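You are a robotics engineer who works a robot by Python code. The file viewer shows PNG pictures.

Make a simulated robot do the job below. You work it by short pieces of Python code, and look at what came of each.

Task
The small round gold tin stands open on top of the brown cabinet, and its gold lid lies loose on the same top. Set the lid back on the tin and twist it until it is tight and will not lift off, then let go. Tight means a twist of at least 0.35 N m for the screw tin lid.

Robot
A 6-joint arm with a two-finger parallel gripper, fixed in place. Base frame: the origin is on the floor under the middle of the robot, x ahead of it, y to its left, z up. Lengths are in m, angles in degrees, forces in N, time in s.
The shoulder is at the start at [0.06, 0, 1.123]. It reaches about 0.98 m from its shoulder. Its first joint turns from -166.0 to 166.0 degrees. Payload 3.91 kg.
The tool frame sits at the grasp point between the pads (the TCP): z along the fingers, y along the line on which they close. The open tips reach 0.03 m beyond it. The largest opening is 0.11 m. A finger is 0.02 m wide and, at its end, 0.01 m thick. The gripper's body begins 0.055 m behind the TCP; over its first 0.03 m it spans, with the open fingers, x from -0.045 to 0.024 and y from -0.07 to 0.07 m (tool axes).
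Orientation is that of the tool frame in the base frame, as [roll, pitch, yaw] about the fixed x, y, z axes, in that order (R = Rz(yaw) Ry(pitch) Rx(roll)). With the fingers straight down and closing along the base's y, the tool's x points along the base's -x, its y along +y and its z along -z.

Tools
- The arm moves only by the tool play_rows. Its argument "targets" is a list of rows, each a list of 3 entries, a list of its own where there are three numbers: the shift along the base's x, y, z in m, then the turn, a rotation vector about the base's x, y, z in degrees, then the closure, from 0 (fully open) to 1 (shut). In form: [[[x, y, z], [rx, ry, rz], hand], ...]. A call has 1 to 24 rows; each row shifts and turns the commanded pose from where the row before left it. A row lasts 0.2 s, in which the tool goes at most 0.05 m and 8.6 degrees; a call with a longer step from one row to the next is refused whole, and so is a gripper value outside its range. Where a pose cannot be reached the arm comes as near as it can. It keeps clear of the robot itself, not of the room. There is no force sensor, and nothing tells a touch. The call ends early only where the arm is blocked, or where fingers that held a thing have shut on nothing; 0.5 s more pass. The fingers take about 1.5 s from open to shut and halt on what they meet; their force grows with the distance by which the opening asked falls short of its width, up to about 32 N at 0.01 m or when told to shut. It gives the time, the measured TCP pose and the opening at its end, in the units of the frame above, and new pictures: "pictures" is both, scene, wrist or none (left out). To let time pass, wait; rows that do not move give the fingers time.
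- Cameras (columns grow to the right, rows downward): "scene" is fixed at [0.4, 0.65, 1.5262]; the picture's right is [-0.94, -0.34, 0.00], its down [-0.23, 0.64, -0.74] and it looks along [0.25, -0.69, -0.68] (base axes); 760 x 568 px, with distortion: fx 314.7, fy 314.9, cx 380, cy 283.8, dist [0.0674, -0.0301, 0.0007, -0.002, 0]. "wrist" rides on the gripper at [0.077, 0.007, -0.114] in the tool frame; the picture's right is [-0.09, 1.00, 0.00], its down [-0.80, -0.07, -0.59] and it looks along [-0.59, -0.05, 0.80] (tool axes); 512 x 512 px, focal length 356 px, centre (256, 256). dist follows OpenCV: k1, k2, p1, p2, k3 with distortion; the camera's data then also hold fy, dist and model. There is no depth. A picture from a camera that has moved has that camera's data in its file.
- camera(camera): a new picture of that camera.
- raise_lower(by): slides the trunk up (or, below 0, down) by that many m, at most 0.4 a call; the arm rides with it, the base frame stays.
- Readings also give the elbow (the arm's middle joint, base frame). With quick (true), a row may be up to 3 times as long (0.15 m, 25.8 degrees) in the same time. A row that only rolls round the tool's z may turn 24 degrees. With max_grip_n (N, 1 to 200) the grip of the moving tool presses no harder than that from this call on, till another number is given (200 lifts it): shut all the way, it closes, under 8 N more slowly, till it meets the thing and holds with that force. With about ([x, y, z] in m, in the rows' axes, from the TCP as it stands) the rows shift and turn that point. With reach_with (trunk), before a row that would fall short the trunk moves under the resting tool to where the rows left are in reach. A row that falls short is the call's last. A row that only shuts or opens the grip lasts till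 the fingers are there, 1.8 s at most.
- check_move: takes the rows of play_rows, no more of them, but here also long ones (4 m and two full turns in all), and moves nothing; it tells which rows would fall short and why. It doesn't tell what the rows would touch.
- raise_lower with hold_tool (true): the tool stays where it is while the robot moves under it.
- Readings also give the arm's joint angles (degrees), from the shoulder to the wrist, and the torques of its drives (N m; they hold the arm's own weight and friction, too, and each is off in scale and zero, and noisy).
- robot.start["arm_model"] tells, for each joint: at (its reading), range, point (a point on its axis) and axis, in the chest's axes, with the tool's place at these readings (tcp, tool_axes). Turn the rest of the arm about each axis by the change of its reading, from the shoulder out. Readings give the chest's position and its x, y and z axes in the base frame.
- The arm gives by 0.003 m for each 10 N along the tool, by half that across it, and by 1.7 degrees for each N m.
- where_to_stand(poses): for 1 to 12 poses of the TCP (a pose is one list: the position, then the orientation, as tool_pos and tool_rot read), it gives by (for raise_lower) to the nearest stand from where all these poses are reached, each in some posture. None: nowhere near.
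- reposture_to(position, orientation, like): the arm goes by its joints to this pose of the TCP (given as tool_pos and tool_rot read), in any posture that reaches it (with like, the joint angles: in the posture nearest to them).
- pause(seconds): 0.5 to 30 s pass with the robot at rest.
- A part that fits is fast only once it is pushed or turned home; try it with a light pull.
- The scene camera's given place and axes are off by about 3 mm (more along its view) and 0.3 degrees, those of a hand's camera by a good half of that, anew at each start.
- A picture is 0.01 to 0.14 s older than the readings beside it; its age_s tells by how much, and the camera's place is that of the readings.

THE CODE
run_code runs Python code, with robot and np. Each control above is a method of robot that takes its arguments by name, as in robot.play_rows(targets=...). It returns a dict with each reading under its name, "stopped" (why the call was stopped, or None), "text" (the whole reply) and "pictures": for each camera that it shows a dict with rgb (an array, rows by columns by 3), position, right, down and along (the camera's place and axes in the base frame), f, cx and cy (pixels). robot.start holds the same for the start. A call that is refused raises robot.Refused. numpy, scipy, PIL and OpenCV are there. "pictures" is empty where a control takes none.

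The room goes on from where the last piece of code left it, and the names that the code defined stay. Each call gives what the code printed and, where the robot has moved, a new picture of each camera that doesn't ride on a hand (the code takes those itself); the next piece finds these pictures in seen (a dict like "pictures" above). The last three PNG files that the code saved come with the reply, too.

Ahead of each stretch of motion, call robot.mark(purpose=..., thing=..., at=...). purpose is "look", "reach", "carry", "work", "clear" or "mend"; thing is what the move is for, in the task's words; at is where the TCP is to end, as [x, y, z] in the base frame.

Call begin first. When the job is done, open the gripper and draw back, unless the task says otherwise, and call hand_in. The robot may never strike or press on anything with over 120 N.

Request:
begin()

```text
The code runs in /workdir/runs/start0.
time_s: 0.0
tool_pos: [0.0226, -0.4671, 1.0239]
tool_rot: [180.0, 0.0, 180.0]
opening: 0.1099
joint angles: [94.5, 23.1, 0.0, 114.4, 0.0, 42.5, -94.5]
joint torques: [1.17, -16.54, -0.12, -6.26, 0.12, -0.12, -0.03]
elbow: [0.0448, -0.1911, 1.4741]
trunk travel left (down, up): [-0.548, 0.062]
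chest position: [0.0016, 0.0006, 1.1223]
chest axes: [[1.0, 0.0003, 0.0001], [-0.0003, 1.0, 0.0], [-0.0001, 0.0, 1.0]]
at 0 s; pictures: scene
```

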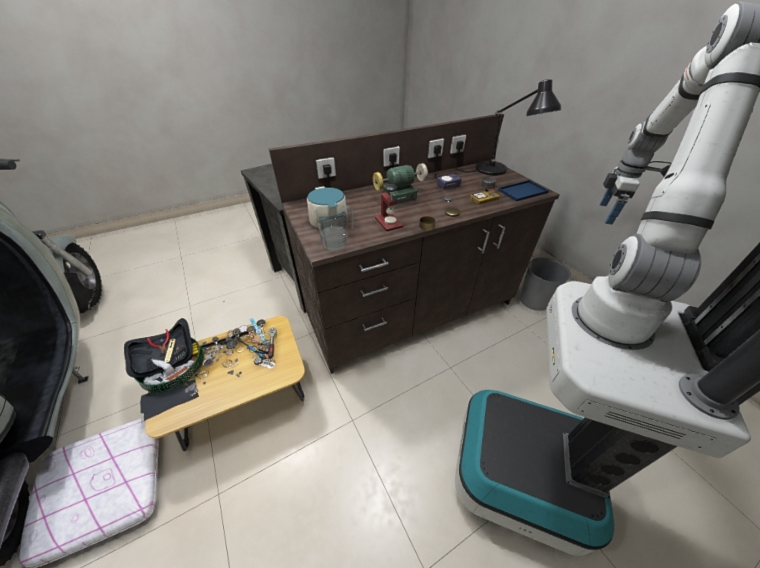

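```python
from PIL import Image
import cv2, json
s=robot.start
print({k:v for k,v in s.items() if k not in('pictures',)})
p=s['pictures']['scene']
print({k:v for k,v in p.items() if k!='rgb'})
im=Image.fromarray(p['rgb'])
im.crop((360,150,560,270)).resize((1400,840),Image.LANCZOS).save('a.png')
w=robot.camera(camera='wrist')['pictures']['wrist']
print({k:v for k,v in w.items() if k!='rgb'})
Image.fromarray(w['rgb']).save('w.png')
```

```text
{'stopped': None, 'text': 'time_s: 0.0\ntool_pos: [0.0226, -0.4671, 1.0239]\ntool_rot: [180.0, 0.0, 180.0]\nopening: 0.1099\njoint angles: [94.5, 23.1, 0.0, 114.4, 0.0, 42.5, -94.5]\njoint torques: [1.17, -16.54, -0.12, -6.26, 0.12, -0.12, -0.03]\nelbow: [0.0448, -0.1911, 1.4741]\ntrunk travel left (down, up): [-0.548, 0.062]\nchest position: [0.0016, 0.0006, 1.1223]\nchest axes: [[1.0, 0.0003, 0.0001], [-0.0003, 1.0, 0.0], [-0.0001, 0.0, 1.0]]', 'time_s': 0.0, 'tool_pos': [0.0226, -0.4671, 1.0239], 'tool_rot': [180.0, 0.0, 180.0], 'opening': 0.1099, 'joint angles': [94.5, 23.1, 0.0, 114.4, 0.0, 42.5, -94.5], 'joint torques': [1.17, -16.54, -0.12, -6.26, 0.12, -0.12, -0.03], 'elbow': [0.0448, -0.1911, 1.4741], 'trunk travel left (down, up)': [-0.548, 0.062], 'chest position': [0.0016, 0.0006, 1.1223], 'chest axes': [[1.0, 0.0003, 0.0001], [-0.0003, 1.0, 0.0], [-0.0001, 0.0, 1.0]], 'arm_model': {'at': [94.45, 23.1, 0.0, 114.37, 0.0, 42.53, -94.47], 'range': [[-164.0, 164.0], [-84.0, 118.0], [0.0, 0.0], [2.0, 147.0], [-164.0, 164.0], [-115.0, 115.0], [-172.0, 172.0]], 'point': [[0.0601, 0.0, -0.1599], [0.0601, 0.0, 0.0001], [0.0564, -0.0469, 0.1105], [0.0452, -0.1911, 0.3532], [0.0368, -0.2987, 0.2915], [0.0236, -0.4682, 0.1061], [0.0236, -0.4682, 0.0361]], 'axis': [[-0.0001, 0.0, -1.0], [0.997, -0.0776, -0.0001], [0.0, 0.0, 0.0], [0.997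, -0.0776, -0.0001], [-0.0525, -0.6739, -0.7369], [0.997, -0.0776, -0.0001], [-0.0001, 0.0, -1.0]], 'slides': [False, False, False, False, False, False, False], 'tcp': [0.0236, -0.4682, -0.0989], 'tool_axes': [[-1.0, -0.0003, 0.0001], [-0.0003, 1.0, 0.0], [-0.0001, 0.0, -1.0]]}}
{'position': array([0.4   , 0.65  , 1.5262]), 'right': array([-0.9401, -0.3409,  0.    ]), 'down': array([-0.2309,  0.6365, -0.7359]), 'along': array([ 0.2509, -0.6918, -0.6771]), 'f': 314.7, 'cx': 380.0, 'cy': 283.8, 'fy': 314.9, 'dist': array([ 0.0674, -0.0301,  0.0007, -0.002 ,  0.    ]), 'model': 'radial', 'age_s': 0.019}
{'position': array([-0.0534, -0.4619,  1.138 ]), 'right': array([ 8.650e-02,  9.963e-01, -4.000e-04]), 'down': array([ 0.8002, -0.0692,  0.5957]), 'along': array([ 0.5934, -0.0519, -0.8032]), 'f': 355.9, 'cx': 256.0, 'cy': 256.0, 'age_s': 0.037}
at 0 s; pictures: a.png, w.png
```

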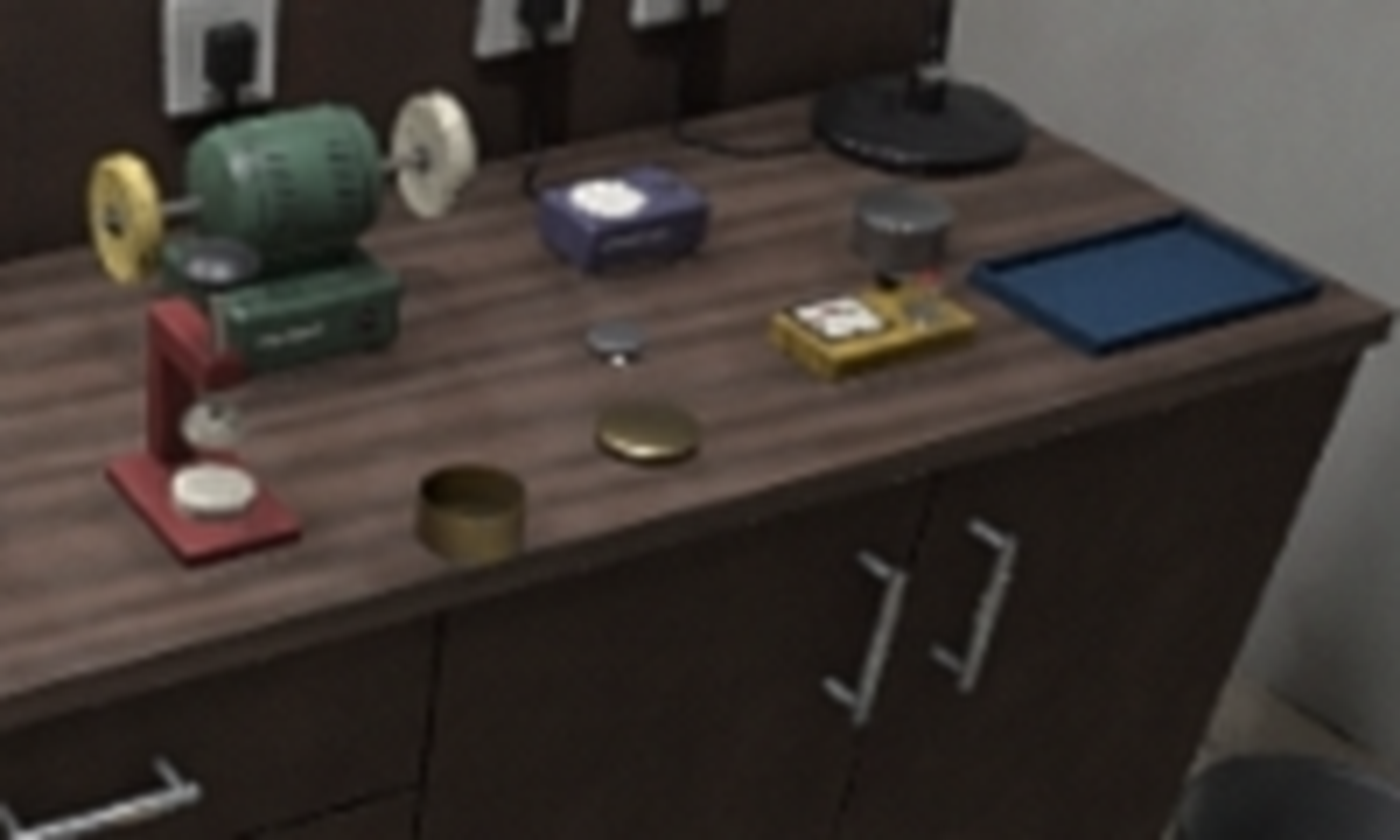

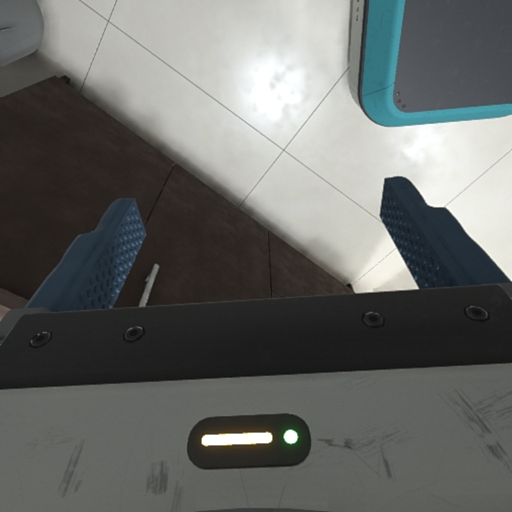

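```python
def ray(p,u,v):
    fy=p.get('fy',p['f'])
    K=np.array([[p['f'],0,p['cx']],[0,fy,p['cy']],[0,0,1]])
    d=p.get('dist',None)
    if d is not None:
        x,y=cv2.undistortPoints(np.array([[[u,v]]],float),K,np.array(d,float))[0,0]
    else:
        x,y=(u-p['cx'])/p['f'],(v-p['cy'])/fy
    r=x*np.array(p['right'])+y*np.array(p['down'])+np.array(p['along'])
    return r/np.linalg.norm(r)
def hit(p,u,v,z):
    r=ray(p,u,v);o=np.array(p['position']);return o+r*(z-o[2])/r[2]
def proj(p,X):
    X=np.atleast_2d(X)-np.array(p['position'])
    c=np.stack([X@p['right'],X@p['down'],X@p['along']],1)
    K=np.array([[p['f'],0,p['cx']],[0,p.get('fy',p['f']),p['cy']],[0,0,1]])
    d=np.array(p.get('dist',np.zeros(5)),float)
    return cv2.projectPoints(c,np.zeros(3),np.zeros(3),K,d)[0][:,0]
def crop(p,box,k,name):
    Image.fromarray(p['rgb']).crop(box).resize(((box[2]-box[0])*k,(box[3]-box[1])*k),Image.BICUBIC).save(name)
S0=p;W0=w
crop(p,(290,240,390,390),6,'a.png')
crop(p,(480,170,580,320),6,'b.png')
crop(w,(0,40,400,340),3,'c.png')
```

```text
at 0 s; pictures: a.png, b.png, c.png
```

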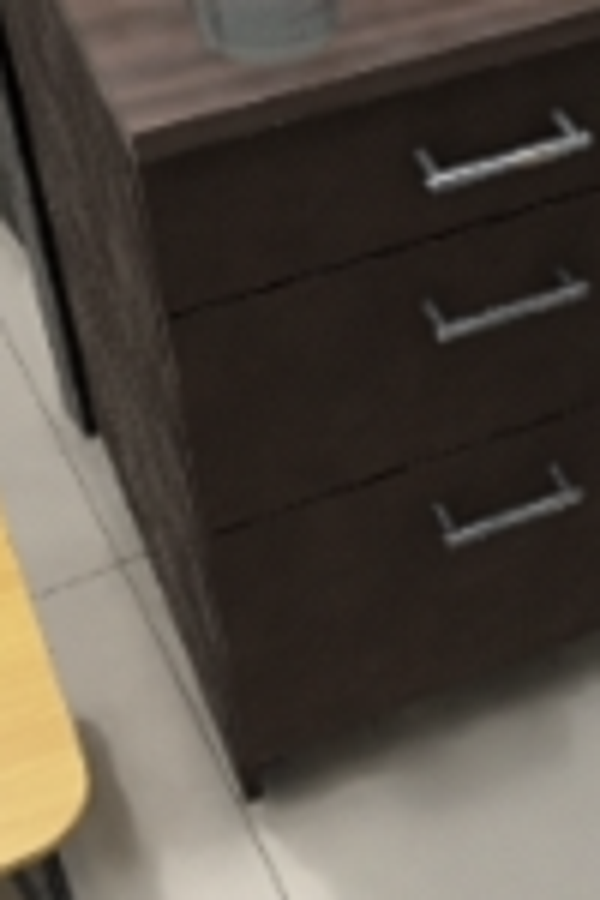

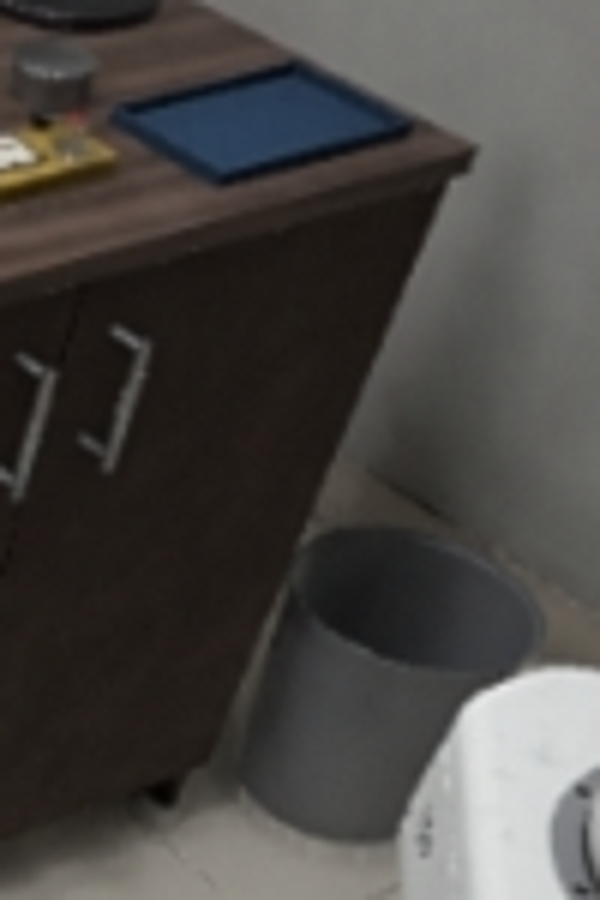

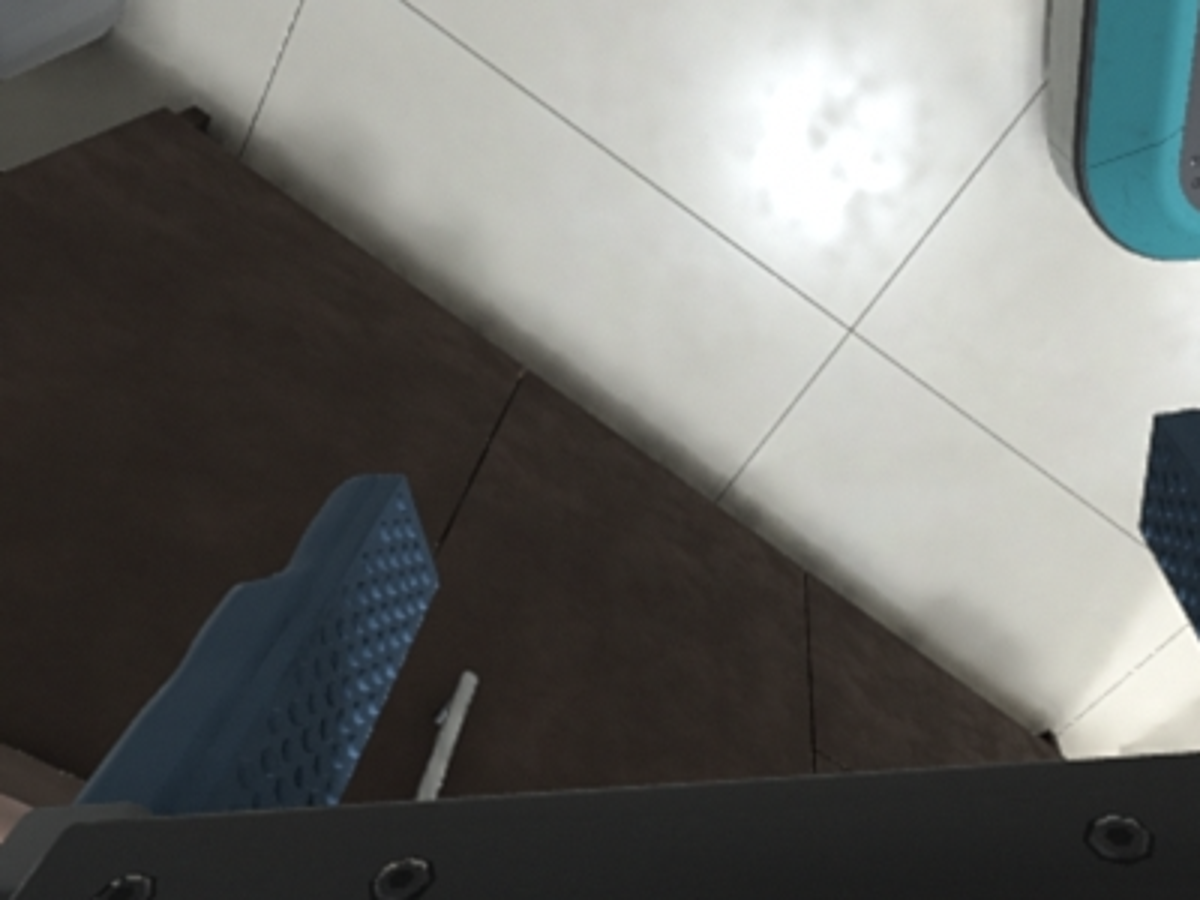

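```python
np.set_printoptions(precision=4,suppress=True)
f1=hit(p,290+250/6,240+802/6,0);f2=hit(p,480+170/6,170+808/6,0)
print(f1,f2,hit(w,197/3,40+107/3,0),hit(w,1050/3,40+732/3,0))
for z in (0.7,0.75,0.8,0.85,0.9):
    print(z,hit(p,290+133/6,240+135/6,z),hit(p,480+477/6,170+148/6,z),'tin',hit(p,360+471/7,150+535/7,z),'lid',hit(p,360+648/7,150+436/7,z))
```

```text
[ 0.9664 -0.1423  0.    ] [ 0.0959 -1.008   0.    ] [ 0.0925 -1.0281  0.    ] [ 0.9684 -0.1523  0.    ]
0.7 [ 1.0164 -0.221   0.7   ] [ 0.0297 -1.2031  0.7   ] tin [ 0.631  -0.6555  0.7   ] lid [ 0.5411 -0.8281  0.7   ]
0.75 [ 0.9791 -0.1683  0.75  ] [ 0.0521 -1.0909  0.75  ] tin [ 0.617  -0.5765  0.75  ] lid [ 0.5326 -0.7386  0.75  ]
0.8 [ 0.9418 -0.1156  0.8   ] [ 0.0745 -0.9788  0.8   ] tin [ 0.603  -0.4975  0.8   ] lid [ 0.524  -0.6492  0.8   ]
0.85 [ 0.9045 -0.0629  0.85  ] [ 0.0969 -0.8667  0.85  ] tin [ 0.589  -0.4185  0.85  ] lid [ 0.5155 -0.5597  0.85  ]
0.9 [ 0.8672 -0.0102  0.9   ] [ 0.1193 -0.7545  0.9   ] tin [ 0.575  -0.3395  0.9   ] lid [ 0.507  -0.4703  0.9   ]
at 0 s; pictures: none, as the robot has not moved
```

```python
from scipy.spatial.transform import Rotation as Rot, Slerp
def Rm(rpy): return Rot.from_euler('xyz',rpy,degrees=True)
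def Rtool(az,tilt=0,roll=0):
    # az: heading of the camera's view; tilt: fingers lean outward along az; roll about tool z
    return Rot.from_euler('z',az,degrees=True)*Rot.from_euler('y',-tilt,degrees=True)*Rm([180,0,180])*Rot.from_euler('z',roll,degrees=True)
def rows_from(poses,hands,P0,R0):
    out=[]
    for (P,R),h in zip(poses,hands):
        out.append([[float(x) for x in (P-P0)],[float(x) for x in (R*R0.inv()).as_rotvec(degrees=True)],float(h)])
        P0,R0=P,R
    return out
def ease(n):
    t=np.arange(1,n+1)/n
    return t*t*(3-2*t)
def line(P0,R0,P1,R1,n):
    rv=(R1*R0.inv()).as_rotvec()
    return [(P0+(P1-P0)*s,Rot.from_rotvec(rv*s)*R0) for s in ease(n)]
cP=np.array(s['tool_pos']);cR=Rm(s['tool_rot'])
def chk(P,R):
    return robot.check_move(targets=rows_from([(np.array(P),R)],[0],cP,cR))['text']
for t in (0,5,10,15):
    print(t,chk([0.526,-0.667,0.822],Rtool(-55,t)))
print(chk([0.606,-0.513,0.85],Rtool(-43,0)))
print(chk([0.47,-0.55,0.98],Rtool(-53,10)))
def wcam(P,R):
    M=R.as_matrix()
    M0=Rm(s['tool_rot']).as_matrix()
    return dict(position=P+M@M0.T@(W0['position']-np.array(s['tool_pos'])),right=M@M0.T@W0['right'],down=M@M0.T@W0['down'],along=M@M0.T@W0['along'],f=W0['f'],cx=256,cy=256)
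print(proj(wcam(np.array([0.47,-0.55,0.98]),Rtool(-53,8)),np.array([[0.526,-0.667,0.79],[0.606,-0.513,0.82]])))
```

```text
0 would fall short: row 1 (row 1: the arm is stretched; short by 0.057 m and 6.0 degrees; no clear posture reaches the last pose from here; with reach_with the robot looks for a place from which the rows are in reach)
5 would fall short: row 1 (row 1: the arm is stretched; short by 0.036 m and 3.0 degrees; no clear posture reaches the last pose from here; it does with the tool turned by [-25.0, -17.0, 0.0] degrees about the base axes; with reach_with the robot looks for a place from which the rows are in reach)
10 would fall short: row 1 (row 1: the arm is stretched; short by 0.013 m and 1.0 degrees; no clear posture reaches the last pose from here; it does with the tool turned by [-25.0, -17.0, 0.0] degrees about the base axes; with reach_with the robot looks for a place from which the rows are in reach)
15 every row is in reach
every row is in reach
every row is in reach
[[240.8211 208.8515]
 [426.3887 140.7453]]
at 0 s; pictures: scene
```

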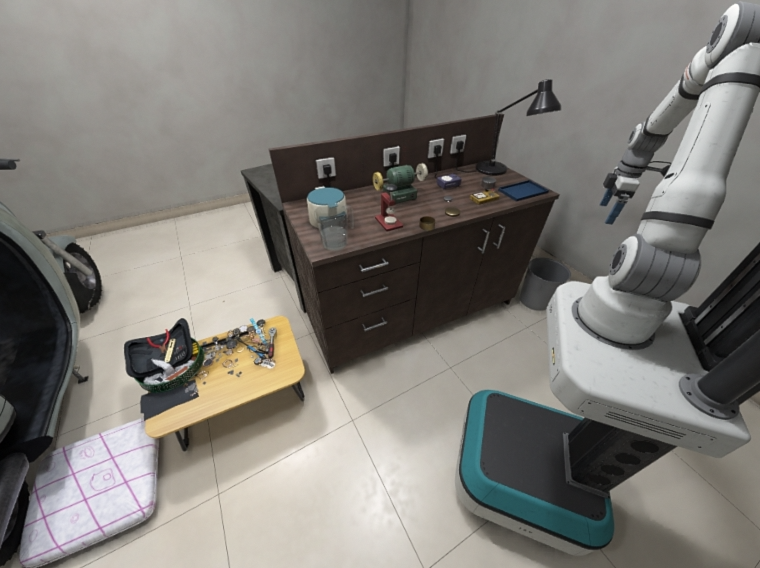

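```python
hand=0.0
log=[]
def play(poses,hands=None,pictures='both',**kw):
    global cP,cR,hand
    if hands is None: hands=[hand]*len(poses)
    r=robot.play_rows(targets=rows_from(poses,hands,cP,cR),pictures=pictures,**kw)
    cP,cR=poses[-1];hand=hands[-1]
    log.append(r)
    print(r['text'])
    return r
P1=np.array([0.47,-0.53,0.98])
robot.mark(purpose='reach',thing='gold lid',at=P1.tolist())
r=play(line(cP,cR,P1,Rtool(-52,8),16))
W1=r['pictures']['wrist']
crop(W1,(0,0,512,512),2,'w.png')
```

```text
time_s: 3.7
tool_pos: [0.4717, -0.5284, 0.9795]
tool_rot: [-179.8, 7.8, 128.1]
opening: 0.1099
joint angles: [52.1, 47.1, 0.0, 78.4, -0.1, 46.7, -0.1]
joint torques: [1.37, -25.07, -0.26, -7.16, 0.23, -0.32, -0.09]
elbow: [0.2549, -0.254, 1.3689]
joints allow a turn about the tool's z of: [170.0, -170.0]
trunk travel left (down, up): [-0.548, 0.062]
chest position: [0.0019, 0.0006, 1.1223]
chest axes: [[1.0, 0.0003, -0.0002], [-0.0003, 1.0, 0.0001], [0.0002, -0.0001, 1.0]]
at 4 s; pictures: scene, w.png
```

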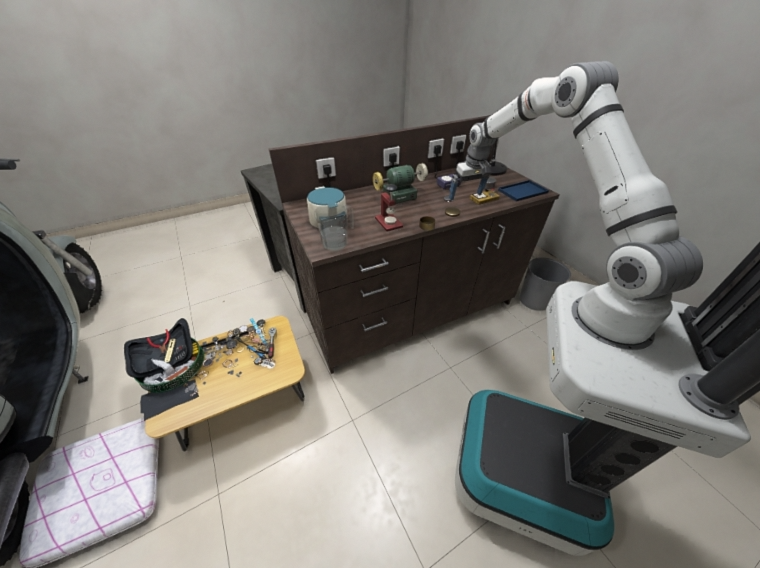

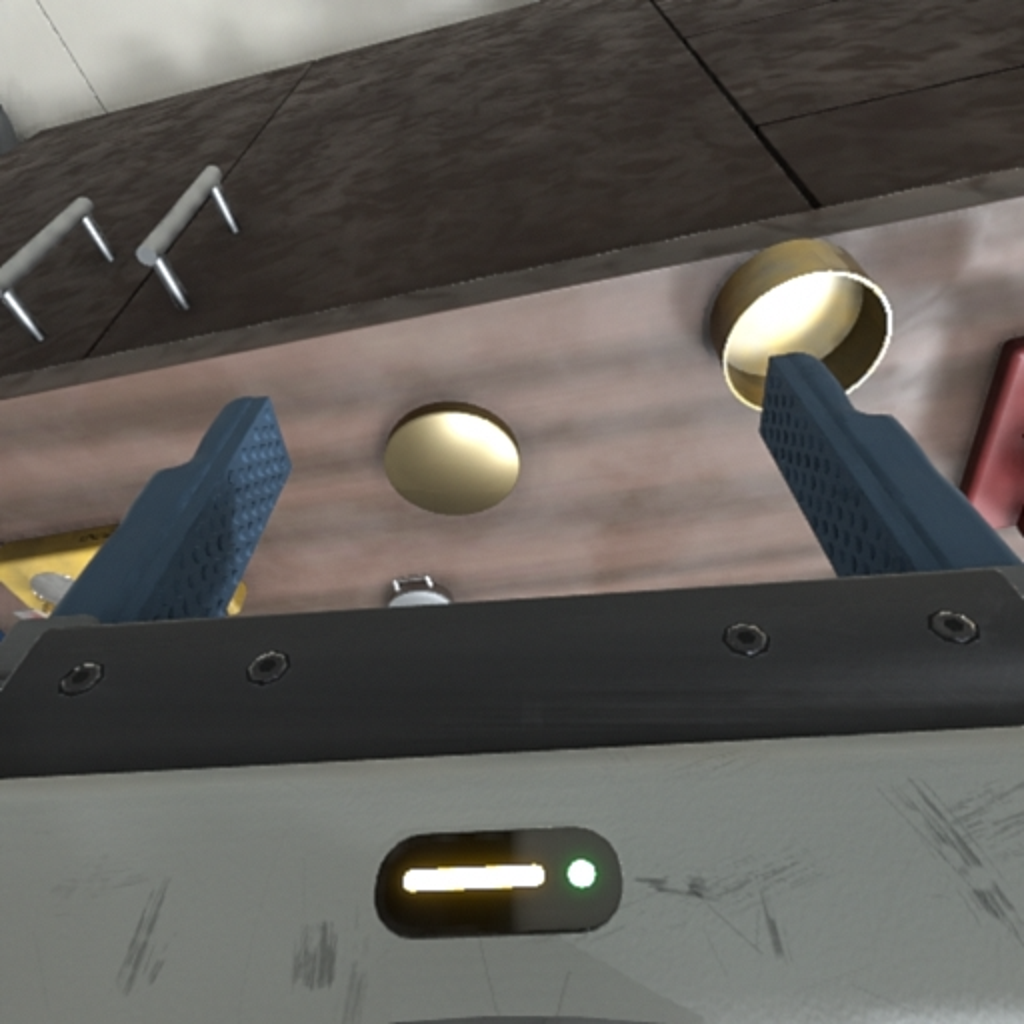

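```python
def tri(obs):
    A=np.zeros((3,3));b=np.zeros(3)
    for p_,u,v in obs:
        d=ray(p_,u,v);M=np.eye(3)-np.outer(d,d);A+=M;b+=M@p_['position']
    X=np.linalg.solve(A,b)
    return X,[np.linalg.norm(np.cross(X-p_['position'],ray(p_,u,v))) for p_,u,v in obs]
print('lid',tri([(S0,360+648/7,150+428/7),(W1,452/2,462/2)]))
print('tin rim',tri([(S0,360+472/7,150+489/7),(W1,806/2,343/2)]))
def avg(cam,n=6):
    ps=[robot.camera(camera=cam)['pictures'][cam] for i in range(n)]
    q=dict(ps[-1]);q['rgb']=np.mean([x['rgb'] for x in ps],0).round().astype(np.uint8);return q
W1=avg('wrist');S1=avg('scene')
print({k:v for k,v in W1.items() if k!='rgb'})
crop(W1,(176,180,276,280),10,'a.png')
crop(W1,(345,110,455,220),10,'b.png')
crop(S1,(410,190,470,240),18,'c.png')
```

```text
lid (array([ 0.5287, -0.6729,  0.7933]), [np.float64(0.001728340091912168), np.float64(0.0017283400919123322)])
tin rim (array([ 0.6099, -0.5143,  0.8222]), [np.float64(0.0016855469639474223), np.float64(0.0016855469639475106)])
{'position': array([ 0.4201, -0.4511,  1.0838]), 'right': array([0.8376, 0.5461, 0.0099]), 'down': array([ 0.3843, -0.6022,  0.6998]), 'along': array([ 0.3881, -0.5824, -0.7143]), 'f': 355.9, 'cx': 256.0, 'cy': 256.0, 'age_s': 0.03}
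at 4 s; pictures: a.png, b.png, c.png
```

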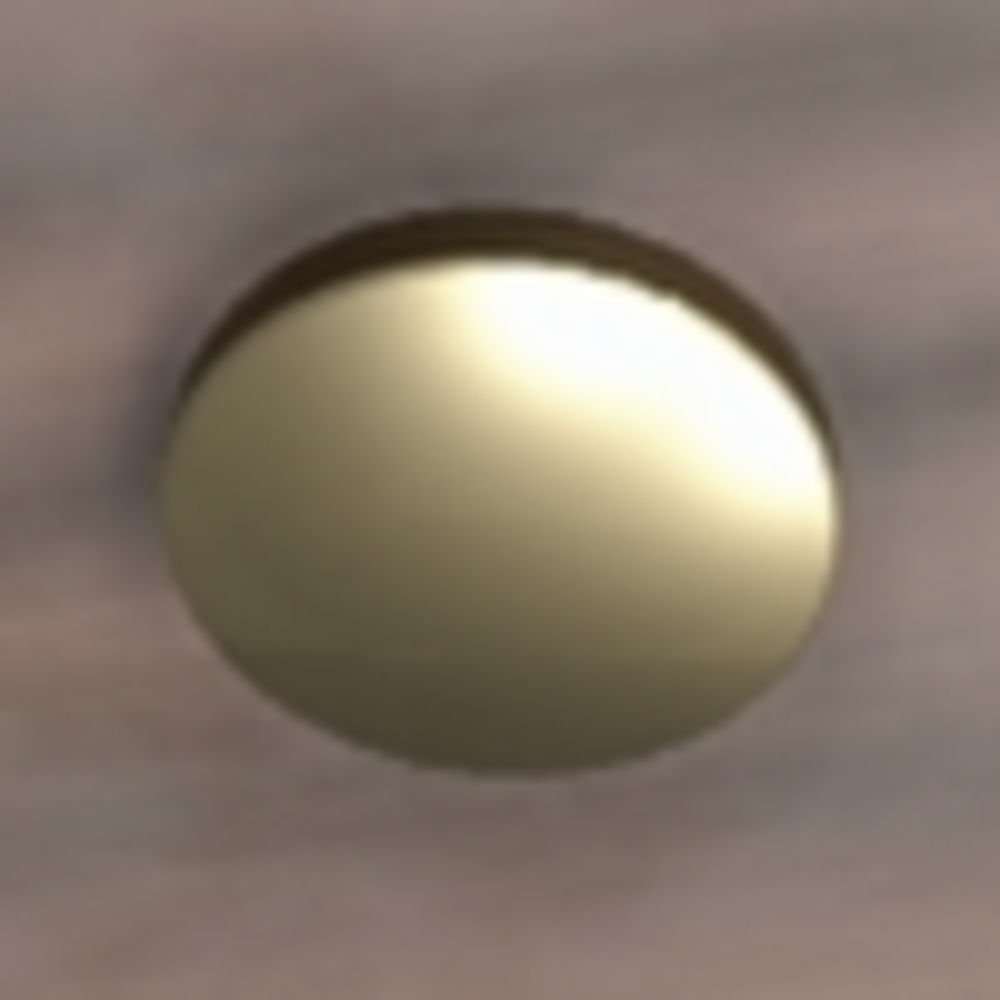

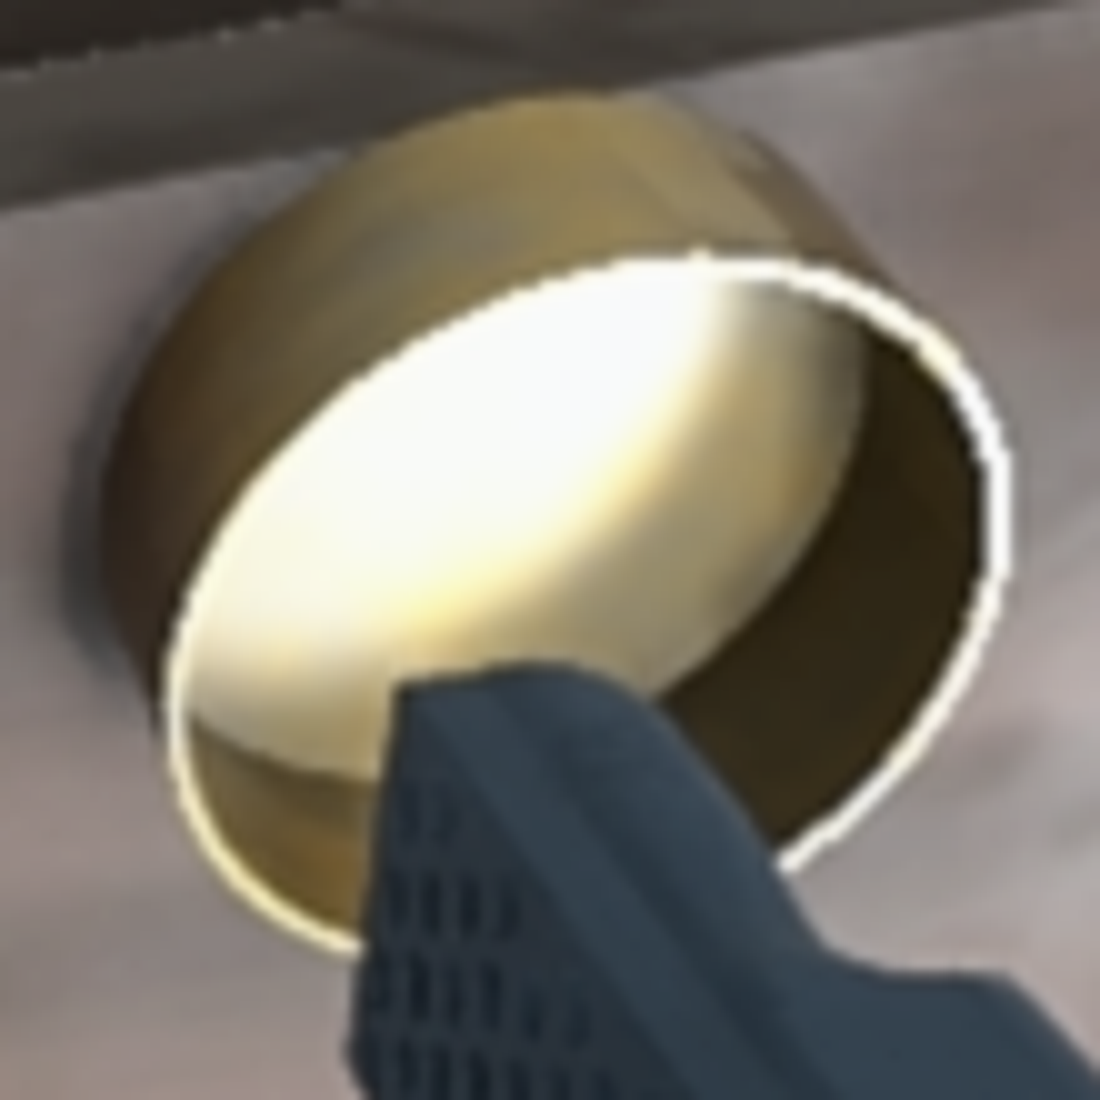

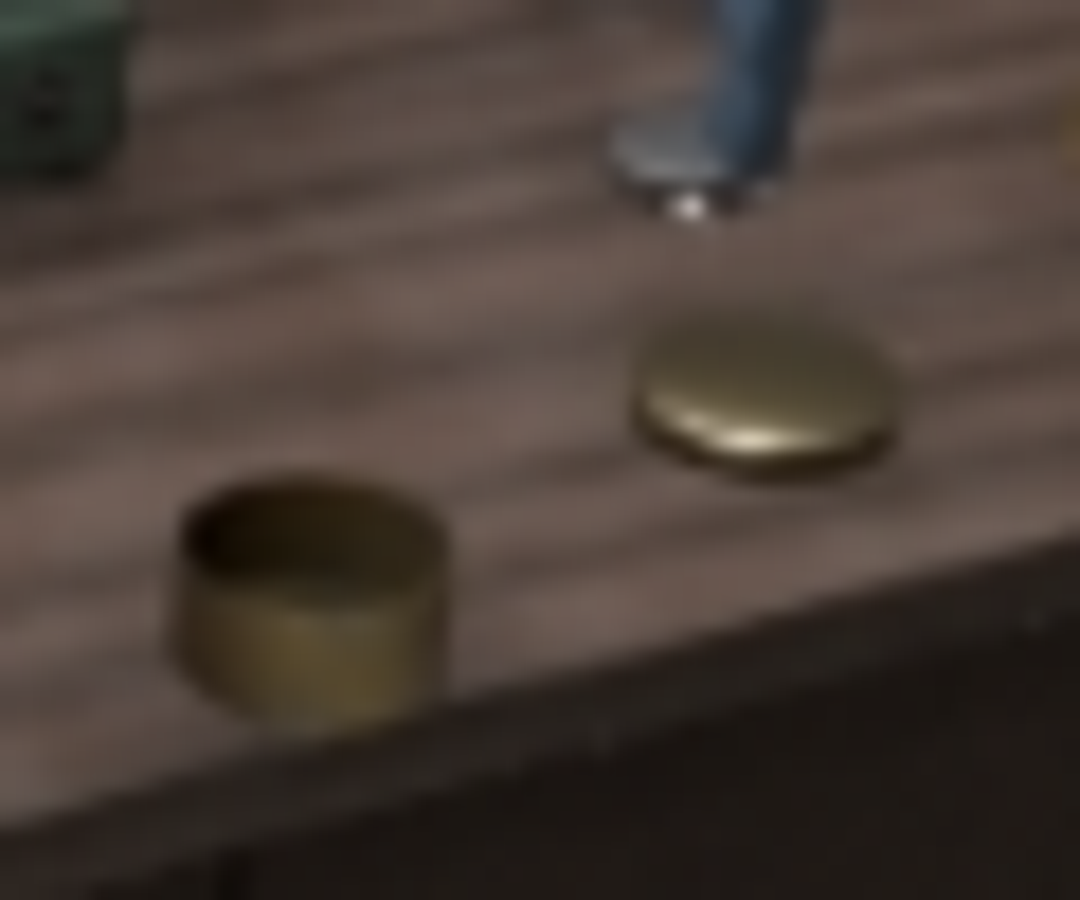

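```python
from scipy.optimize import least_squares
from scipy.ndimage import map_coordinates
def fitc(p_,pts,z):
    X=np.array([hit(p_,u,v,z)[:2] for u,v in pts])
    f=least_squares(lambda a:np.linalg.norm(X-a[:2],axis=1)-a[2],[*X.mean(0),0.03],loss='soft_l1',f_scale=0.0003)
    return f.x,np.std(f.fun)
def cv(pts,o,k): return np.array(pts)/k+np.array(o)
lt1=cv([(160,500),(180,425),(240,345),(340,285),(490,255),(600,270),(720,325),(800,410),(838,520),(800,640),(700,735),(530,778),(380,755),(260,690),(190,600)],(176,180),10)
lb1=cv([(185,380),(240,305),(340,238),(490,206),(600,220),(720,278),(800,365)],(176,180),10)
tt1=cv([(165,700),(180,610),(230,505),(330,395),(450,315),(580,268),(720,252),(850,280),(950,345),(1005,440),(1012,530),(990,640),(920,750),(800,865),(340,955),(250,915),(185,820)],(345,110),10)
tb1=cv([(102,520),(120,420),(180,305),(270,210),(380,140),(480,103),(580,90),(680,105),(780,160)],(345,110),10)
for z in (0.785,0.79,0.795,0.80): print('lid top',z,fitc(W1,lt1,z))
for z in (0.78,0.785,0.79): print('lid bot',z,fitc(W1,lb1,z))
for z in (0.815,0.82,0.825): print('tin top',z,fitc(W1,tt1,z))
for z in (0.78,0.785,0.79): print('tin bot',z,fitc(W1,tb1,z))
print([hit(W1,u/2,v/2,0.787) for u,v in [(0,402),(700,260),(1024,199)]])
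crop(W1,(80,180,180,280),10,'a.png')
```

```text
lid top 0.785 (array([ 0.5357, -0.6832,  0.0374]), np.float64(0.00039453579087334127))
lid top 0.79 (array([ 0.5338, -0.6793,  0.0368]), np.float64(0.0003877682696448967))
lid top 0.795 (array([ 0.5318, -0.6754,  0.0362]), np.float64(0.0003810065157498193))
lid top 0.8 (array([ 0.5299, -0.6715,  0.0356]), np.float64(0.00037425042592620285))
lid bot 0.78 (array([ 0.5336, -0.6793,  0.036 ]), np.float64(0.0002596286404766663))
lid bot 0.785 (array([ 0.5317, -0.6756,  0.0354]), np.float64(0.000255248213962936))
lid bot 0.79 (array([ 0.5299, -0.6718,  0.0349]), np.float64(0.00025087552589074476))
tin top 0.815 (array([ 0.6193, -0.5187,  0.0356]), np.float64(0.00023735792972475026))
tin top 0.82 (array([ 0.6156, -0.5174,  0.0349]), np.float64(0.00023292793932096914))
tin top 0.825 (array([ 0.6118, -0.5161,  0.0343]), np.float64(0.00022849876288549373))
tin bot 0.78 (array([ 0.6208, -0.5187,  0.0343]), np.float64(0.0001041385511463779))
tin bot 0.785 (array([ 0.6175, -0.5176,  0.0337]), np.float64(0.00010242425299256043))
tin bot 0.79 (array([ 0.6142, -0.5165,  0.0332]), np.float64(0.00010070998664882947))
[array([ 0.3221, -0.7667,  0.787 ]), array([ 0.5665, -0.5207,  0.787 ]), array([ 0.6604, -0.4291,  0.787 ])]
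at 4 s; pictures: a.png
```

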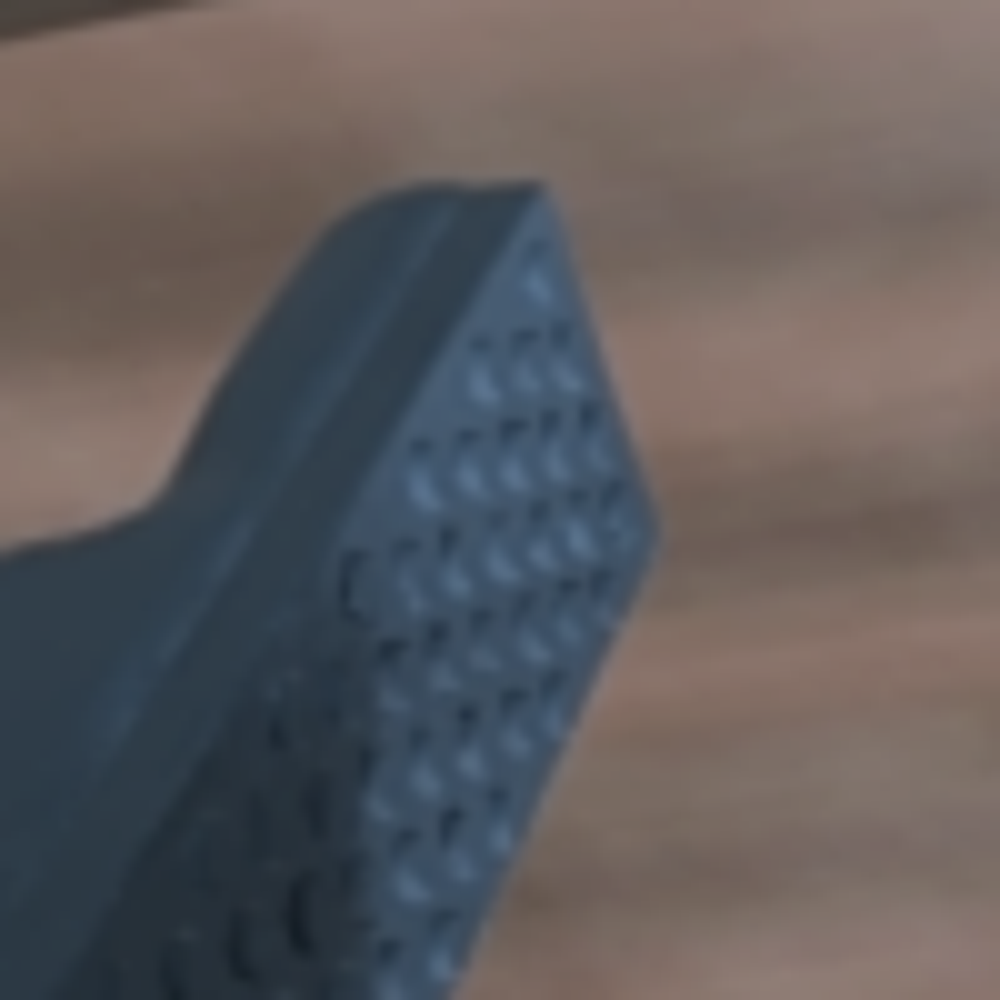

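```python
am=s['arm_model']
def fk(q,r=None):
    r=r or log[-1]
    C=np.array(r['chest axes']).T;c=np.array(r['chest position'])
    M=np.eye(3);t=np.zeros(3);ax=[];pt=[]
    for i in range(7):
        a=np.array(am['axis'][i]);o=np.array(am['point'][i])
        ax.append(C@M@a);pt.append(c+C@(M@o+t))
        if np.linalg.norm(a)<.5: continue
        Ri=Rot.from_rotvec(a/np.linalg.norm(a)*np.radians(q[i]-am['at'][i])).as_matrix()
        t=M@(o-Ri@o)+t;M=M@Ri
    return c+C@(M@np.array(am['tcp'])+t),Rot.from_matrix(C@M@np.array(am['tool_axes']).T),np.array(ax),np.array(pt)
P,R,_,_=fk(r['joint angles']);print(P,R.as_euler('xyz',degrees=True))
# fingertip check
Pm=np.array(r['tool_pos']);Rr=Rm(r['tool_rot'])
tips=np.array([[.01,-.055,.03],[-.01,-.055,.03],[.01,.055,.03],[-.01,.055,.03]])
print(proj(W1,Pm+Rr.apply(tips)))
L=np.array([0.530,-0.672,0.79]);T=np.array([0.614,-0.5165,0.821])
Rg=Rtool(-70,16,-180)
zt=Rg.apply([0,0,1]);G=L+[0,0,0.004]-0.03*zt
print('G',G)
def path1(Pe,n):
    return [(cP+(Pe-cP)*e,Rtool(-52-18*e,8+8*e,-180*e)) for e in ease(n)]
print(robot.check_move(targets=rows_from(path1(G,24),[0]*24,cP,cR))['text'])
for d in (0.06,0.09,0.12):
    print(d,G-d*zt,proj(wcam(G-d*zt,Rg),np.array([L,T])))
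# red press
for n_,(u,v) in dict(fl=(190,563),fr=(300,533),bl=(107,470)).items(): print(n_,hit(S0,360+u/7,150+v/7,0.79))
print('anvil',hit(S0,360+214/7,150+487/7,0.81))
for z in (0.92,0.94,0.96): print('knob',hit(S0,360+215/7,150+262/7,z))
c=robot.camera(camera='wrist');print(c['text'],list(c))
```

```text
[ 0.4733 -0.5279  0.9796] [-179.8943    7.7847  128.0859]
[[132.4131 192.6173]
 [144.5539 229.9979]
 [379.7283 172.305 ]
 [374.6481 212.3948]]
G [ 0.5272 -0.6642  0.8228]
every row is in reach
0.06 [ 0.5215 -0.6487  0.8805] [[258.6257 152.7342]
 [ 70.1813 360.0906]]
0.09 [ 0.5187 -0.6409  0.9094] [[258.377  136.4063]
 [ 87.6906 325.4434]]
0.12 [ 0.5159 -0.6331  0.9382] [[258.1741 123.0905]
 [102.187  296.7581]]
fl [ 0.7579 -0.4256  0.79  ]
fr [ 0.7051 -0.48    0.79  ]
bl [ 0.8425 -0.5087  0.79  ]
anvil [ 0.7617 -0.481   0.81  ]
knob [ 0.7869 -0.5504  0.92  ]
knob [ 0.7742 -0.5108  0.94  ]
knob [ 0.7614 -0.4712  0.96  ]
taken ['stopped', 'text', 'taken', 'pictures']
at 4 s; pictures: scene
```

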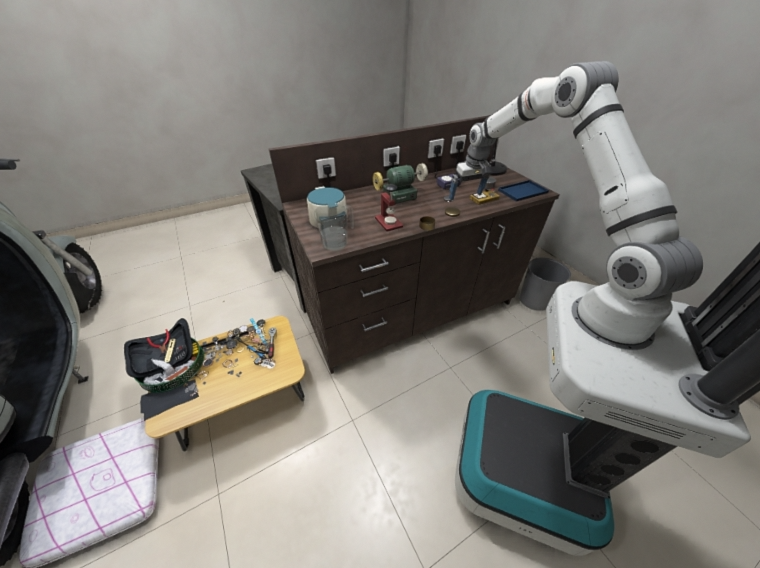

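```python
def trap(n,k=3):
    v=np.minimum(1,np.minimum(np.arange(1,n+1),np.arange(n,0,-1))/(k+1e-9));return np.cumsum(v)/v.sum()
Pe=G-0.06*zt
es=trap(23,3)
poses=[(cP+(Pe-cP)*e,Rtool(-52-18*e,8+8*e,-180*e)) for e in es]
robot.mark(purpose='reach',thing='gold lid',at=G.tolist())
views=[dict(w=W1,r=r,cP=cP,cR=cR)]
r=play(poses,[0.14*e for e in es])
W2=avg('wrist');views.append(dict(w=W2,r=r,cP=cP,cR=cR))
print(cP,cR.as_euler('xyz',degrees=True),fk(r['joint angles'])[0])
crop(W2,(0,0,512,512),2,'w.png')
crop(r['pictures']['scene'],(370,110,530,250),7,'a.png')
```

```text
time_s: 8.8
tool_pos: [0.524, -0.6516, 0.8806]
tool_rot: [179.9, -16.0, -69.7]
opening: 0.0948
joint angles: [53.4, 73.7, 0.0, 41.3, -6.0, 49.9, -160.4]
joint torques: [1.11, -29.26, -0.12, -7.66, 0.16, -0.42, 0.04]
elbow: [0.2949, -0.3174, 1.1989]
joints allow a turn about the tool's z of: [330.0, -10.0]
trunk travel left (down, up): [-0.548, 0.062]
chest position: [0.0019, 0.0006, 1.1223]
chest axes: [[1.0, 0.0002, -0.0002], [-0.0002, 1.0, 0.0001], [0.0002, -0.0001, 1.0]]
[ 0.5215 -0.6487  0.8805] [-180.  -16.  -70.] [ 0.5256 -0.651   0.8789]
at 9 s; pictures: scene, w.png, a.png
```

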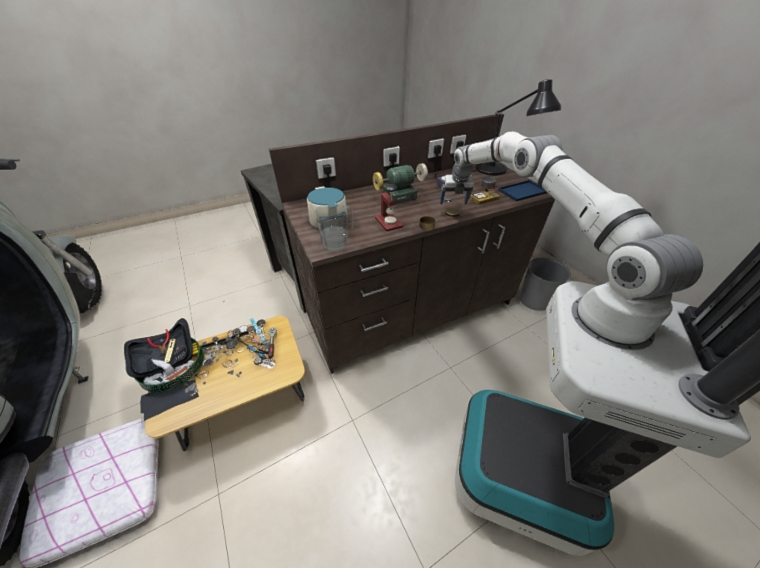

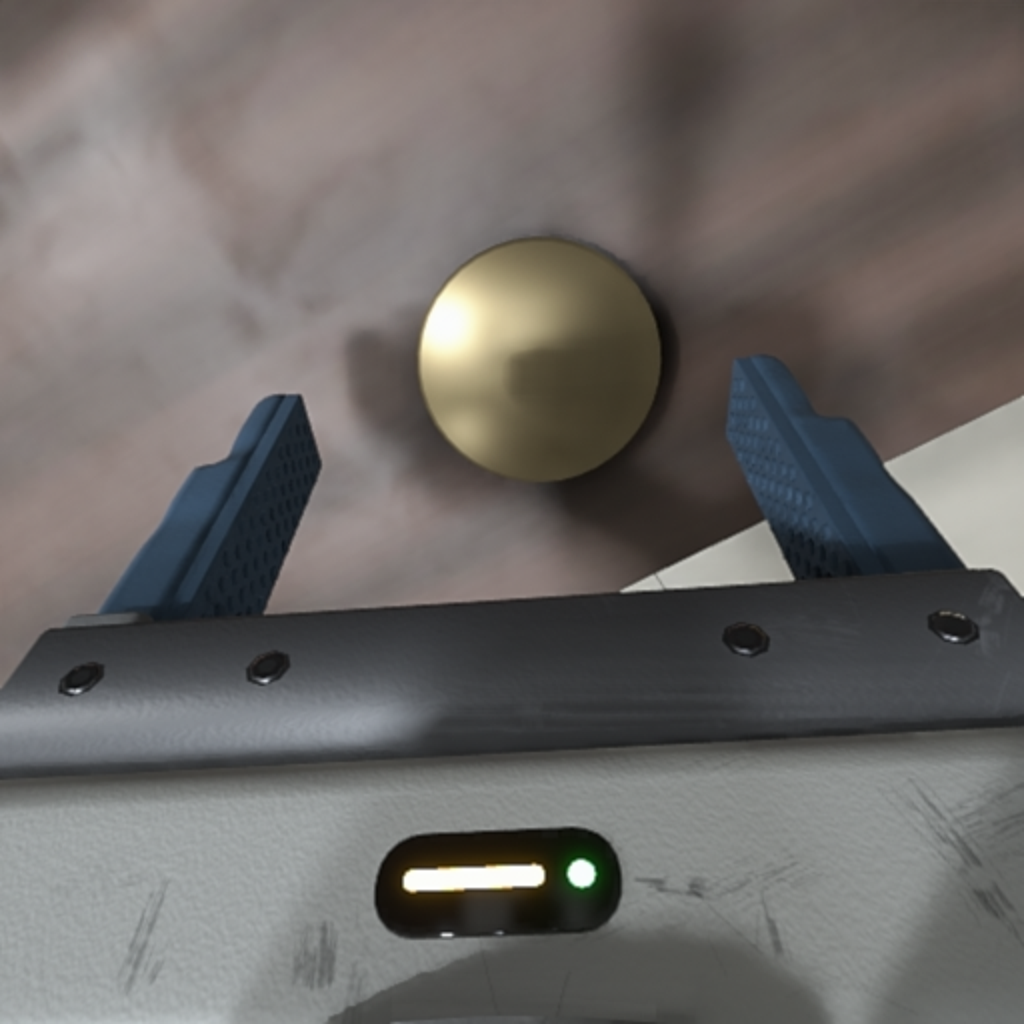

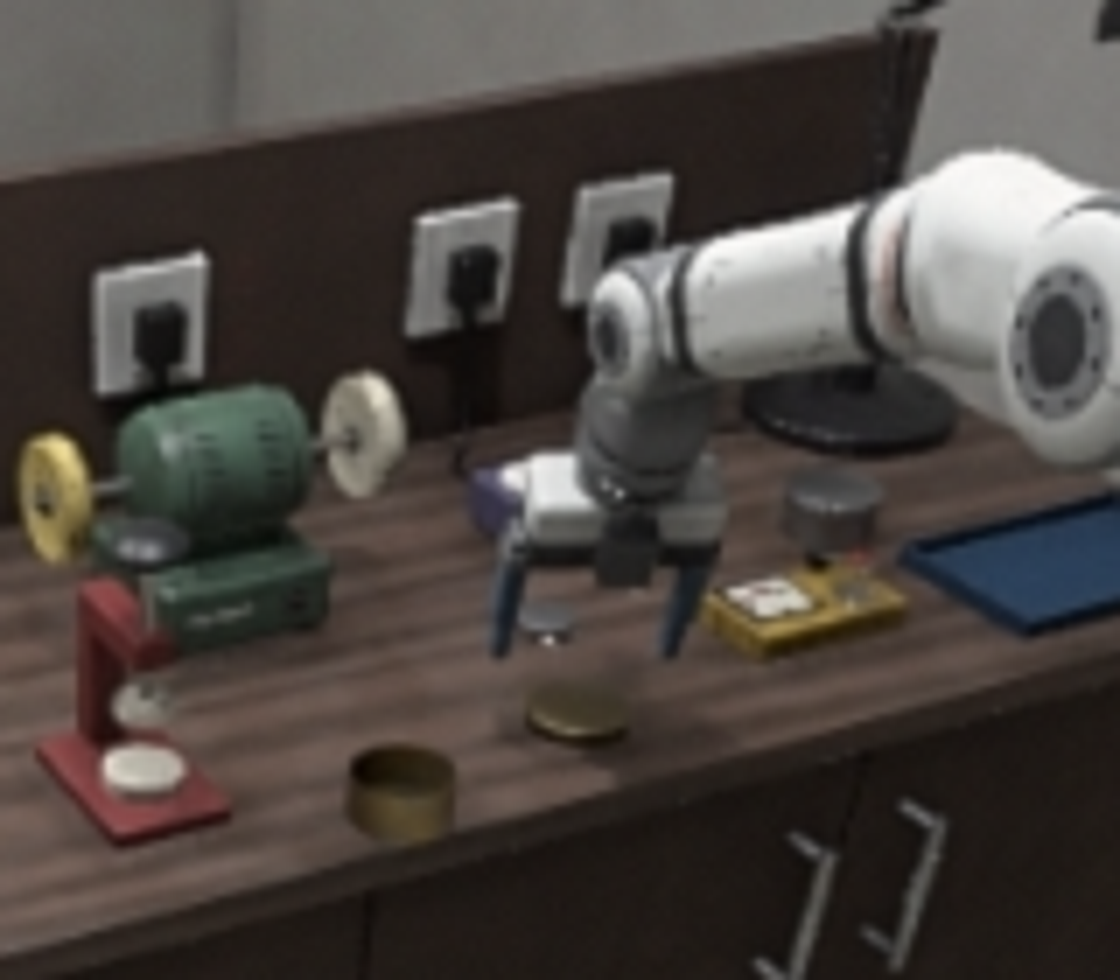

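```python
from scipy.ndimage import gaussian_filter
def edges(p_,c,rad,z,angs,half=3.0,sig=0.6):
    img=gaussian_filter(p_['rgb'].astype(float),(sig,sig,0))
    out=[]
    for a in np.radians(angs):
        d=np.array([np.cos(a),np.sin(a),0]);tn=np.array([-d[1],d[0],0]);X=np.array([c[0],c[1],z])+rad*d
        u0,u1=proj(p_,np.array([X,X+0.001*tn]));t_=(u1-u0)/np.linalg.norm(u1-u0);n=np.array([t_[1],-t_[0]])
        ts=np.arange(-half,half+.01,0.1);q=u0+ts[:,None]*n
        pr=np.stack([map_coordinates(img[...,k],[q[:,1]-.5,q[:,0]-.5],order=3,prefilter=False) for k in range(3)],1)
        g=np.linalg.norm(np.gradient(pr,axis=0),axis=1);i=g.argmax()
        if 0<i<len(ts)-1: out.append(q[i])
    return np.array(out)
def show(p_,box,k,name,sets):
    a=np.array(Image.fromarray(p_['rgb']).crop(box).resize(((box[2]-box[0])*k,(box[3]-box[1])*k),Image.BICUBIC))
    for pts,col in zip(sets,[(255,0,0),(0,255,0),(0,128,255),(255,0,255)]):
        for u,v in pts: cv2.circle(a,(int((u-box[0])*k),int((v-box[1])*k)),2,col,-1)
    Image.fromarray(a).save(name)
c0,_=fitc(W2,np.array([(420,362),(540,239),(661,355),(540,482),(455,275),(625,445)])/2,0.795);print(c0)
lt2=edges(W2,c0,c0[2],0.795,np.arange(0,360,6),2)
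for z in (0.785,0.79,0.795,0.80,0.805): print(z,fitc(W2,lt2,z),fitc(W1,lt1,z))
show(W2,(200,108,340,250),7,'a.png',[lt2])
crop(W2,(120,185,180,245),14,'b.png');crop(W2,(345,168,405,228),14,'c.png')
for z in (0.78,0.785,0.79,0.795):
    print(z,[round(float(np.dot(hit(W1,u/2,v/2,z)[:2],[1,-1])/2**.5),4) for u,v in [(0,402),(700,260),(1024,199)]],[round(float(np.dot(hit(W2,u/2,v/2,z)[:2],[1,-1])/2**.5),4) for u,v in [(620,591),(763,521),(1024,395)]])
```

```text
[ 0.5187 -0.6609  0.0362]
0.785 (array([ 0.5181, -0.6596,  0.0378]), np.float64(0.00030361363762279863)) (array([ 0.5357, -0.6832,  0.0374]), np.float64(0.00039453579087334127))
0.79 (array([ 0.5184, -0.6604,  0.037 ]), np.float64(0.00029686690441679586)) (array([ 0.5338, -0.6793,  0.0368]), np.float64(0.0003877682696448967))
0.795 (array([ 0.5187, -0.6611,  0.0362]), np.float64(0.00029012172566009165)) (array([ 0.5318, -0.6754,  0.0362]), np.float64(0.0003810065157498193))
0.8 (array([ 0.519 , -0.6619,  0.0353]), np.float64(0.0002833781436360049)) (array([ 0.5299, -0.6715,  0.0356]), np.float64(0.00037425042592620285))
0.805 (array([ 0.5193, -0.6626,  0.0345]), np.float64(0.0002766362033222954)) (array([ 0.528 , -0.6676,  0.0349]), np.float64(0.0003675004015069056))
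0.78 [0.7736, 0.7724, 0.774] [0.7476, 0.7479, 0.7478]
0.785 [0.771, 0.7698, 0.7714] [0.7502, 0.7505, 0.7503]
0.79 [0.7684, 0.7672, 0.7688] [0.7527, 0.753, 0.7529]
0.795 [0.7658, 0.7646, 0.7662] [0.7553, 0.7556, 0.7555]
at 9 s; pictures: a.png, b.png, c.png
```

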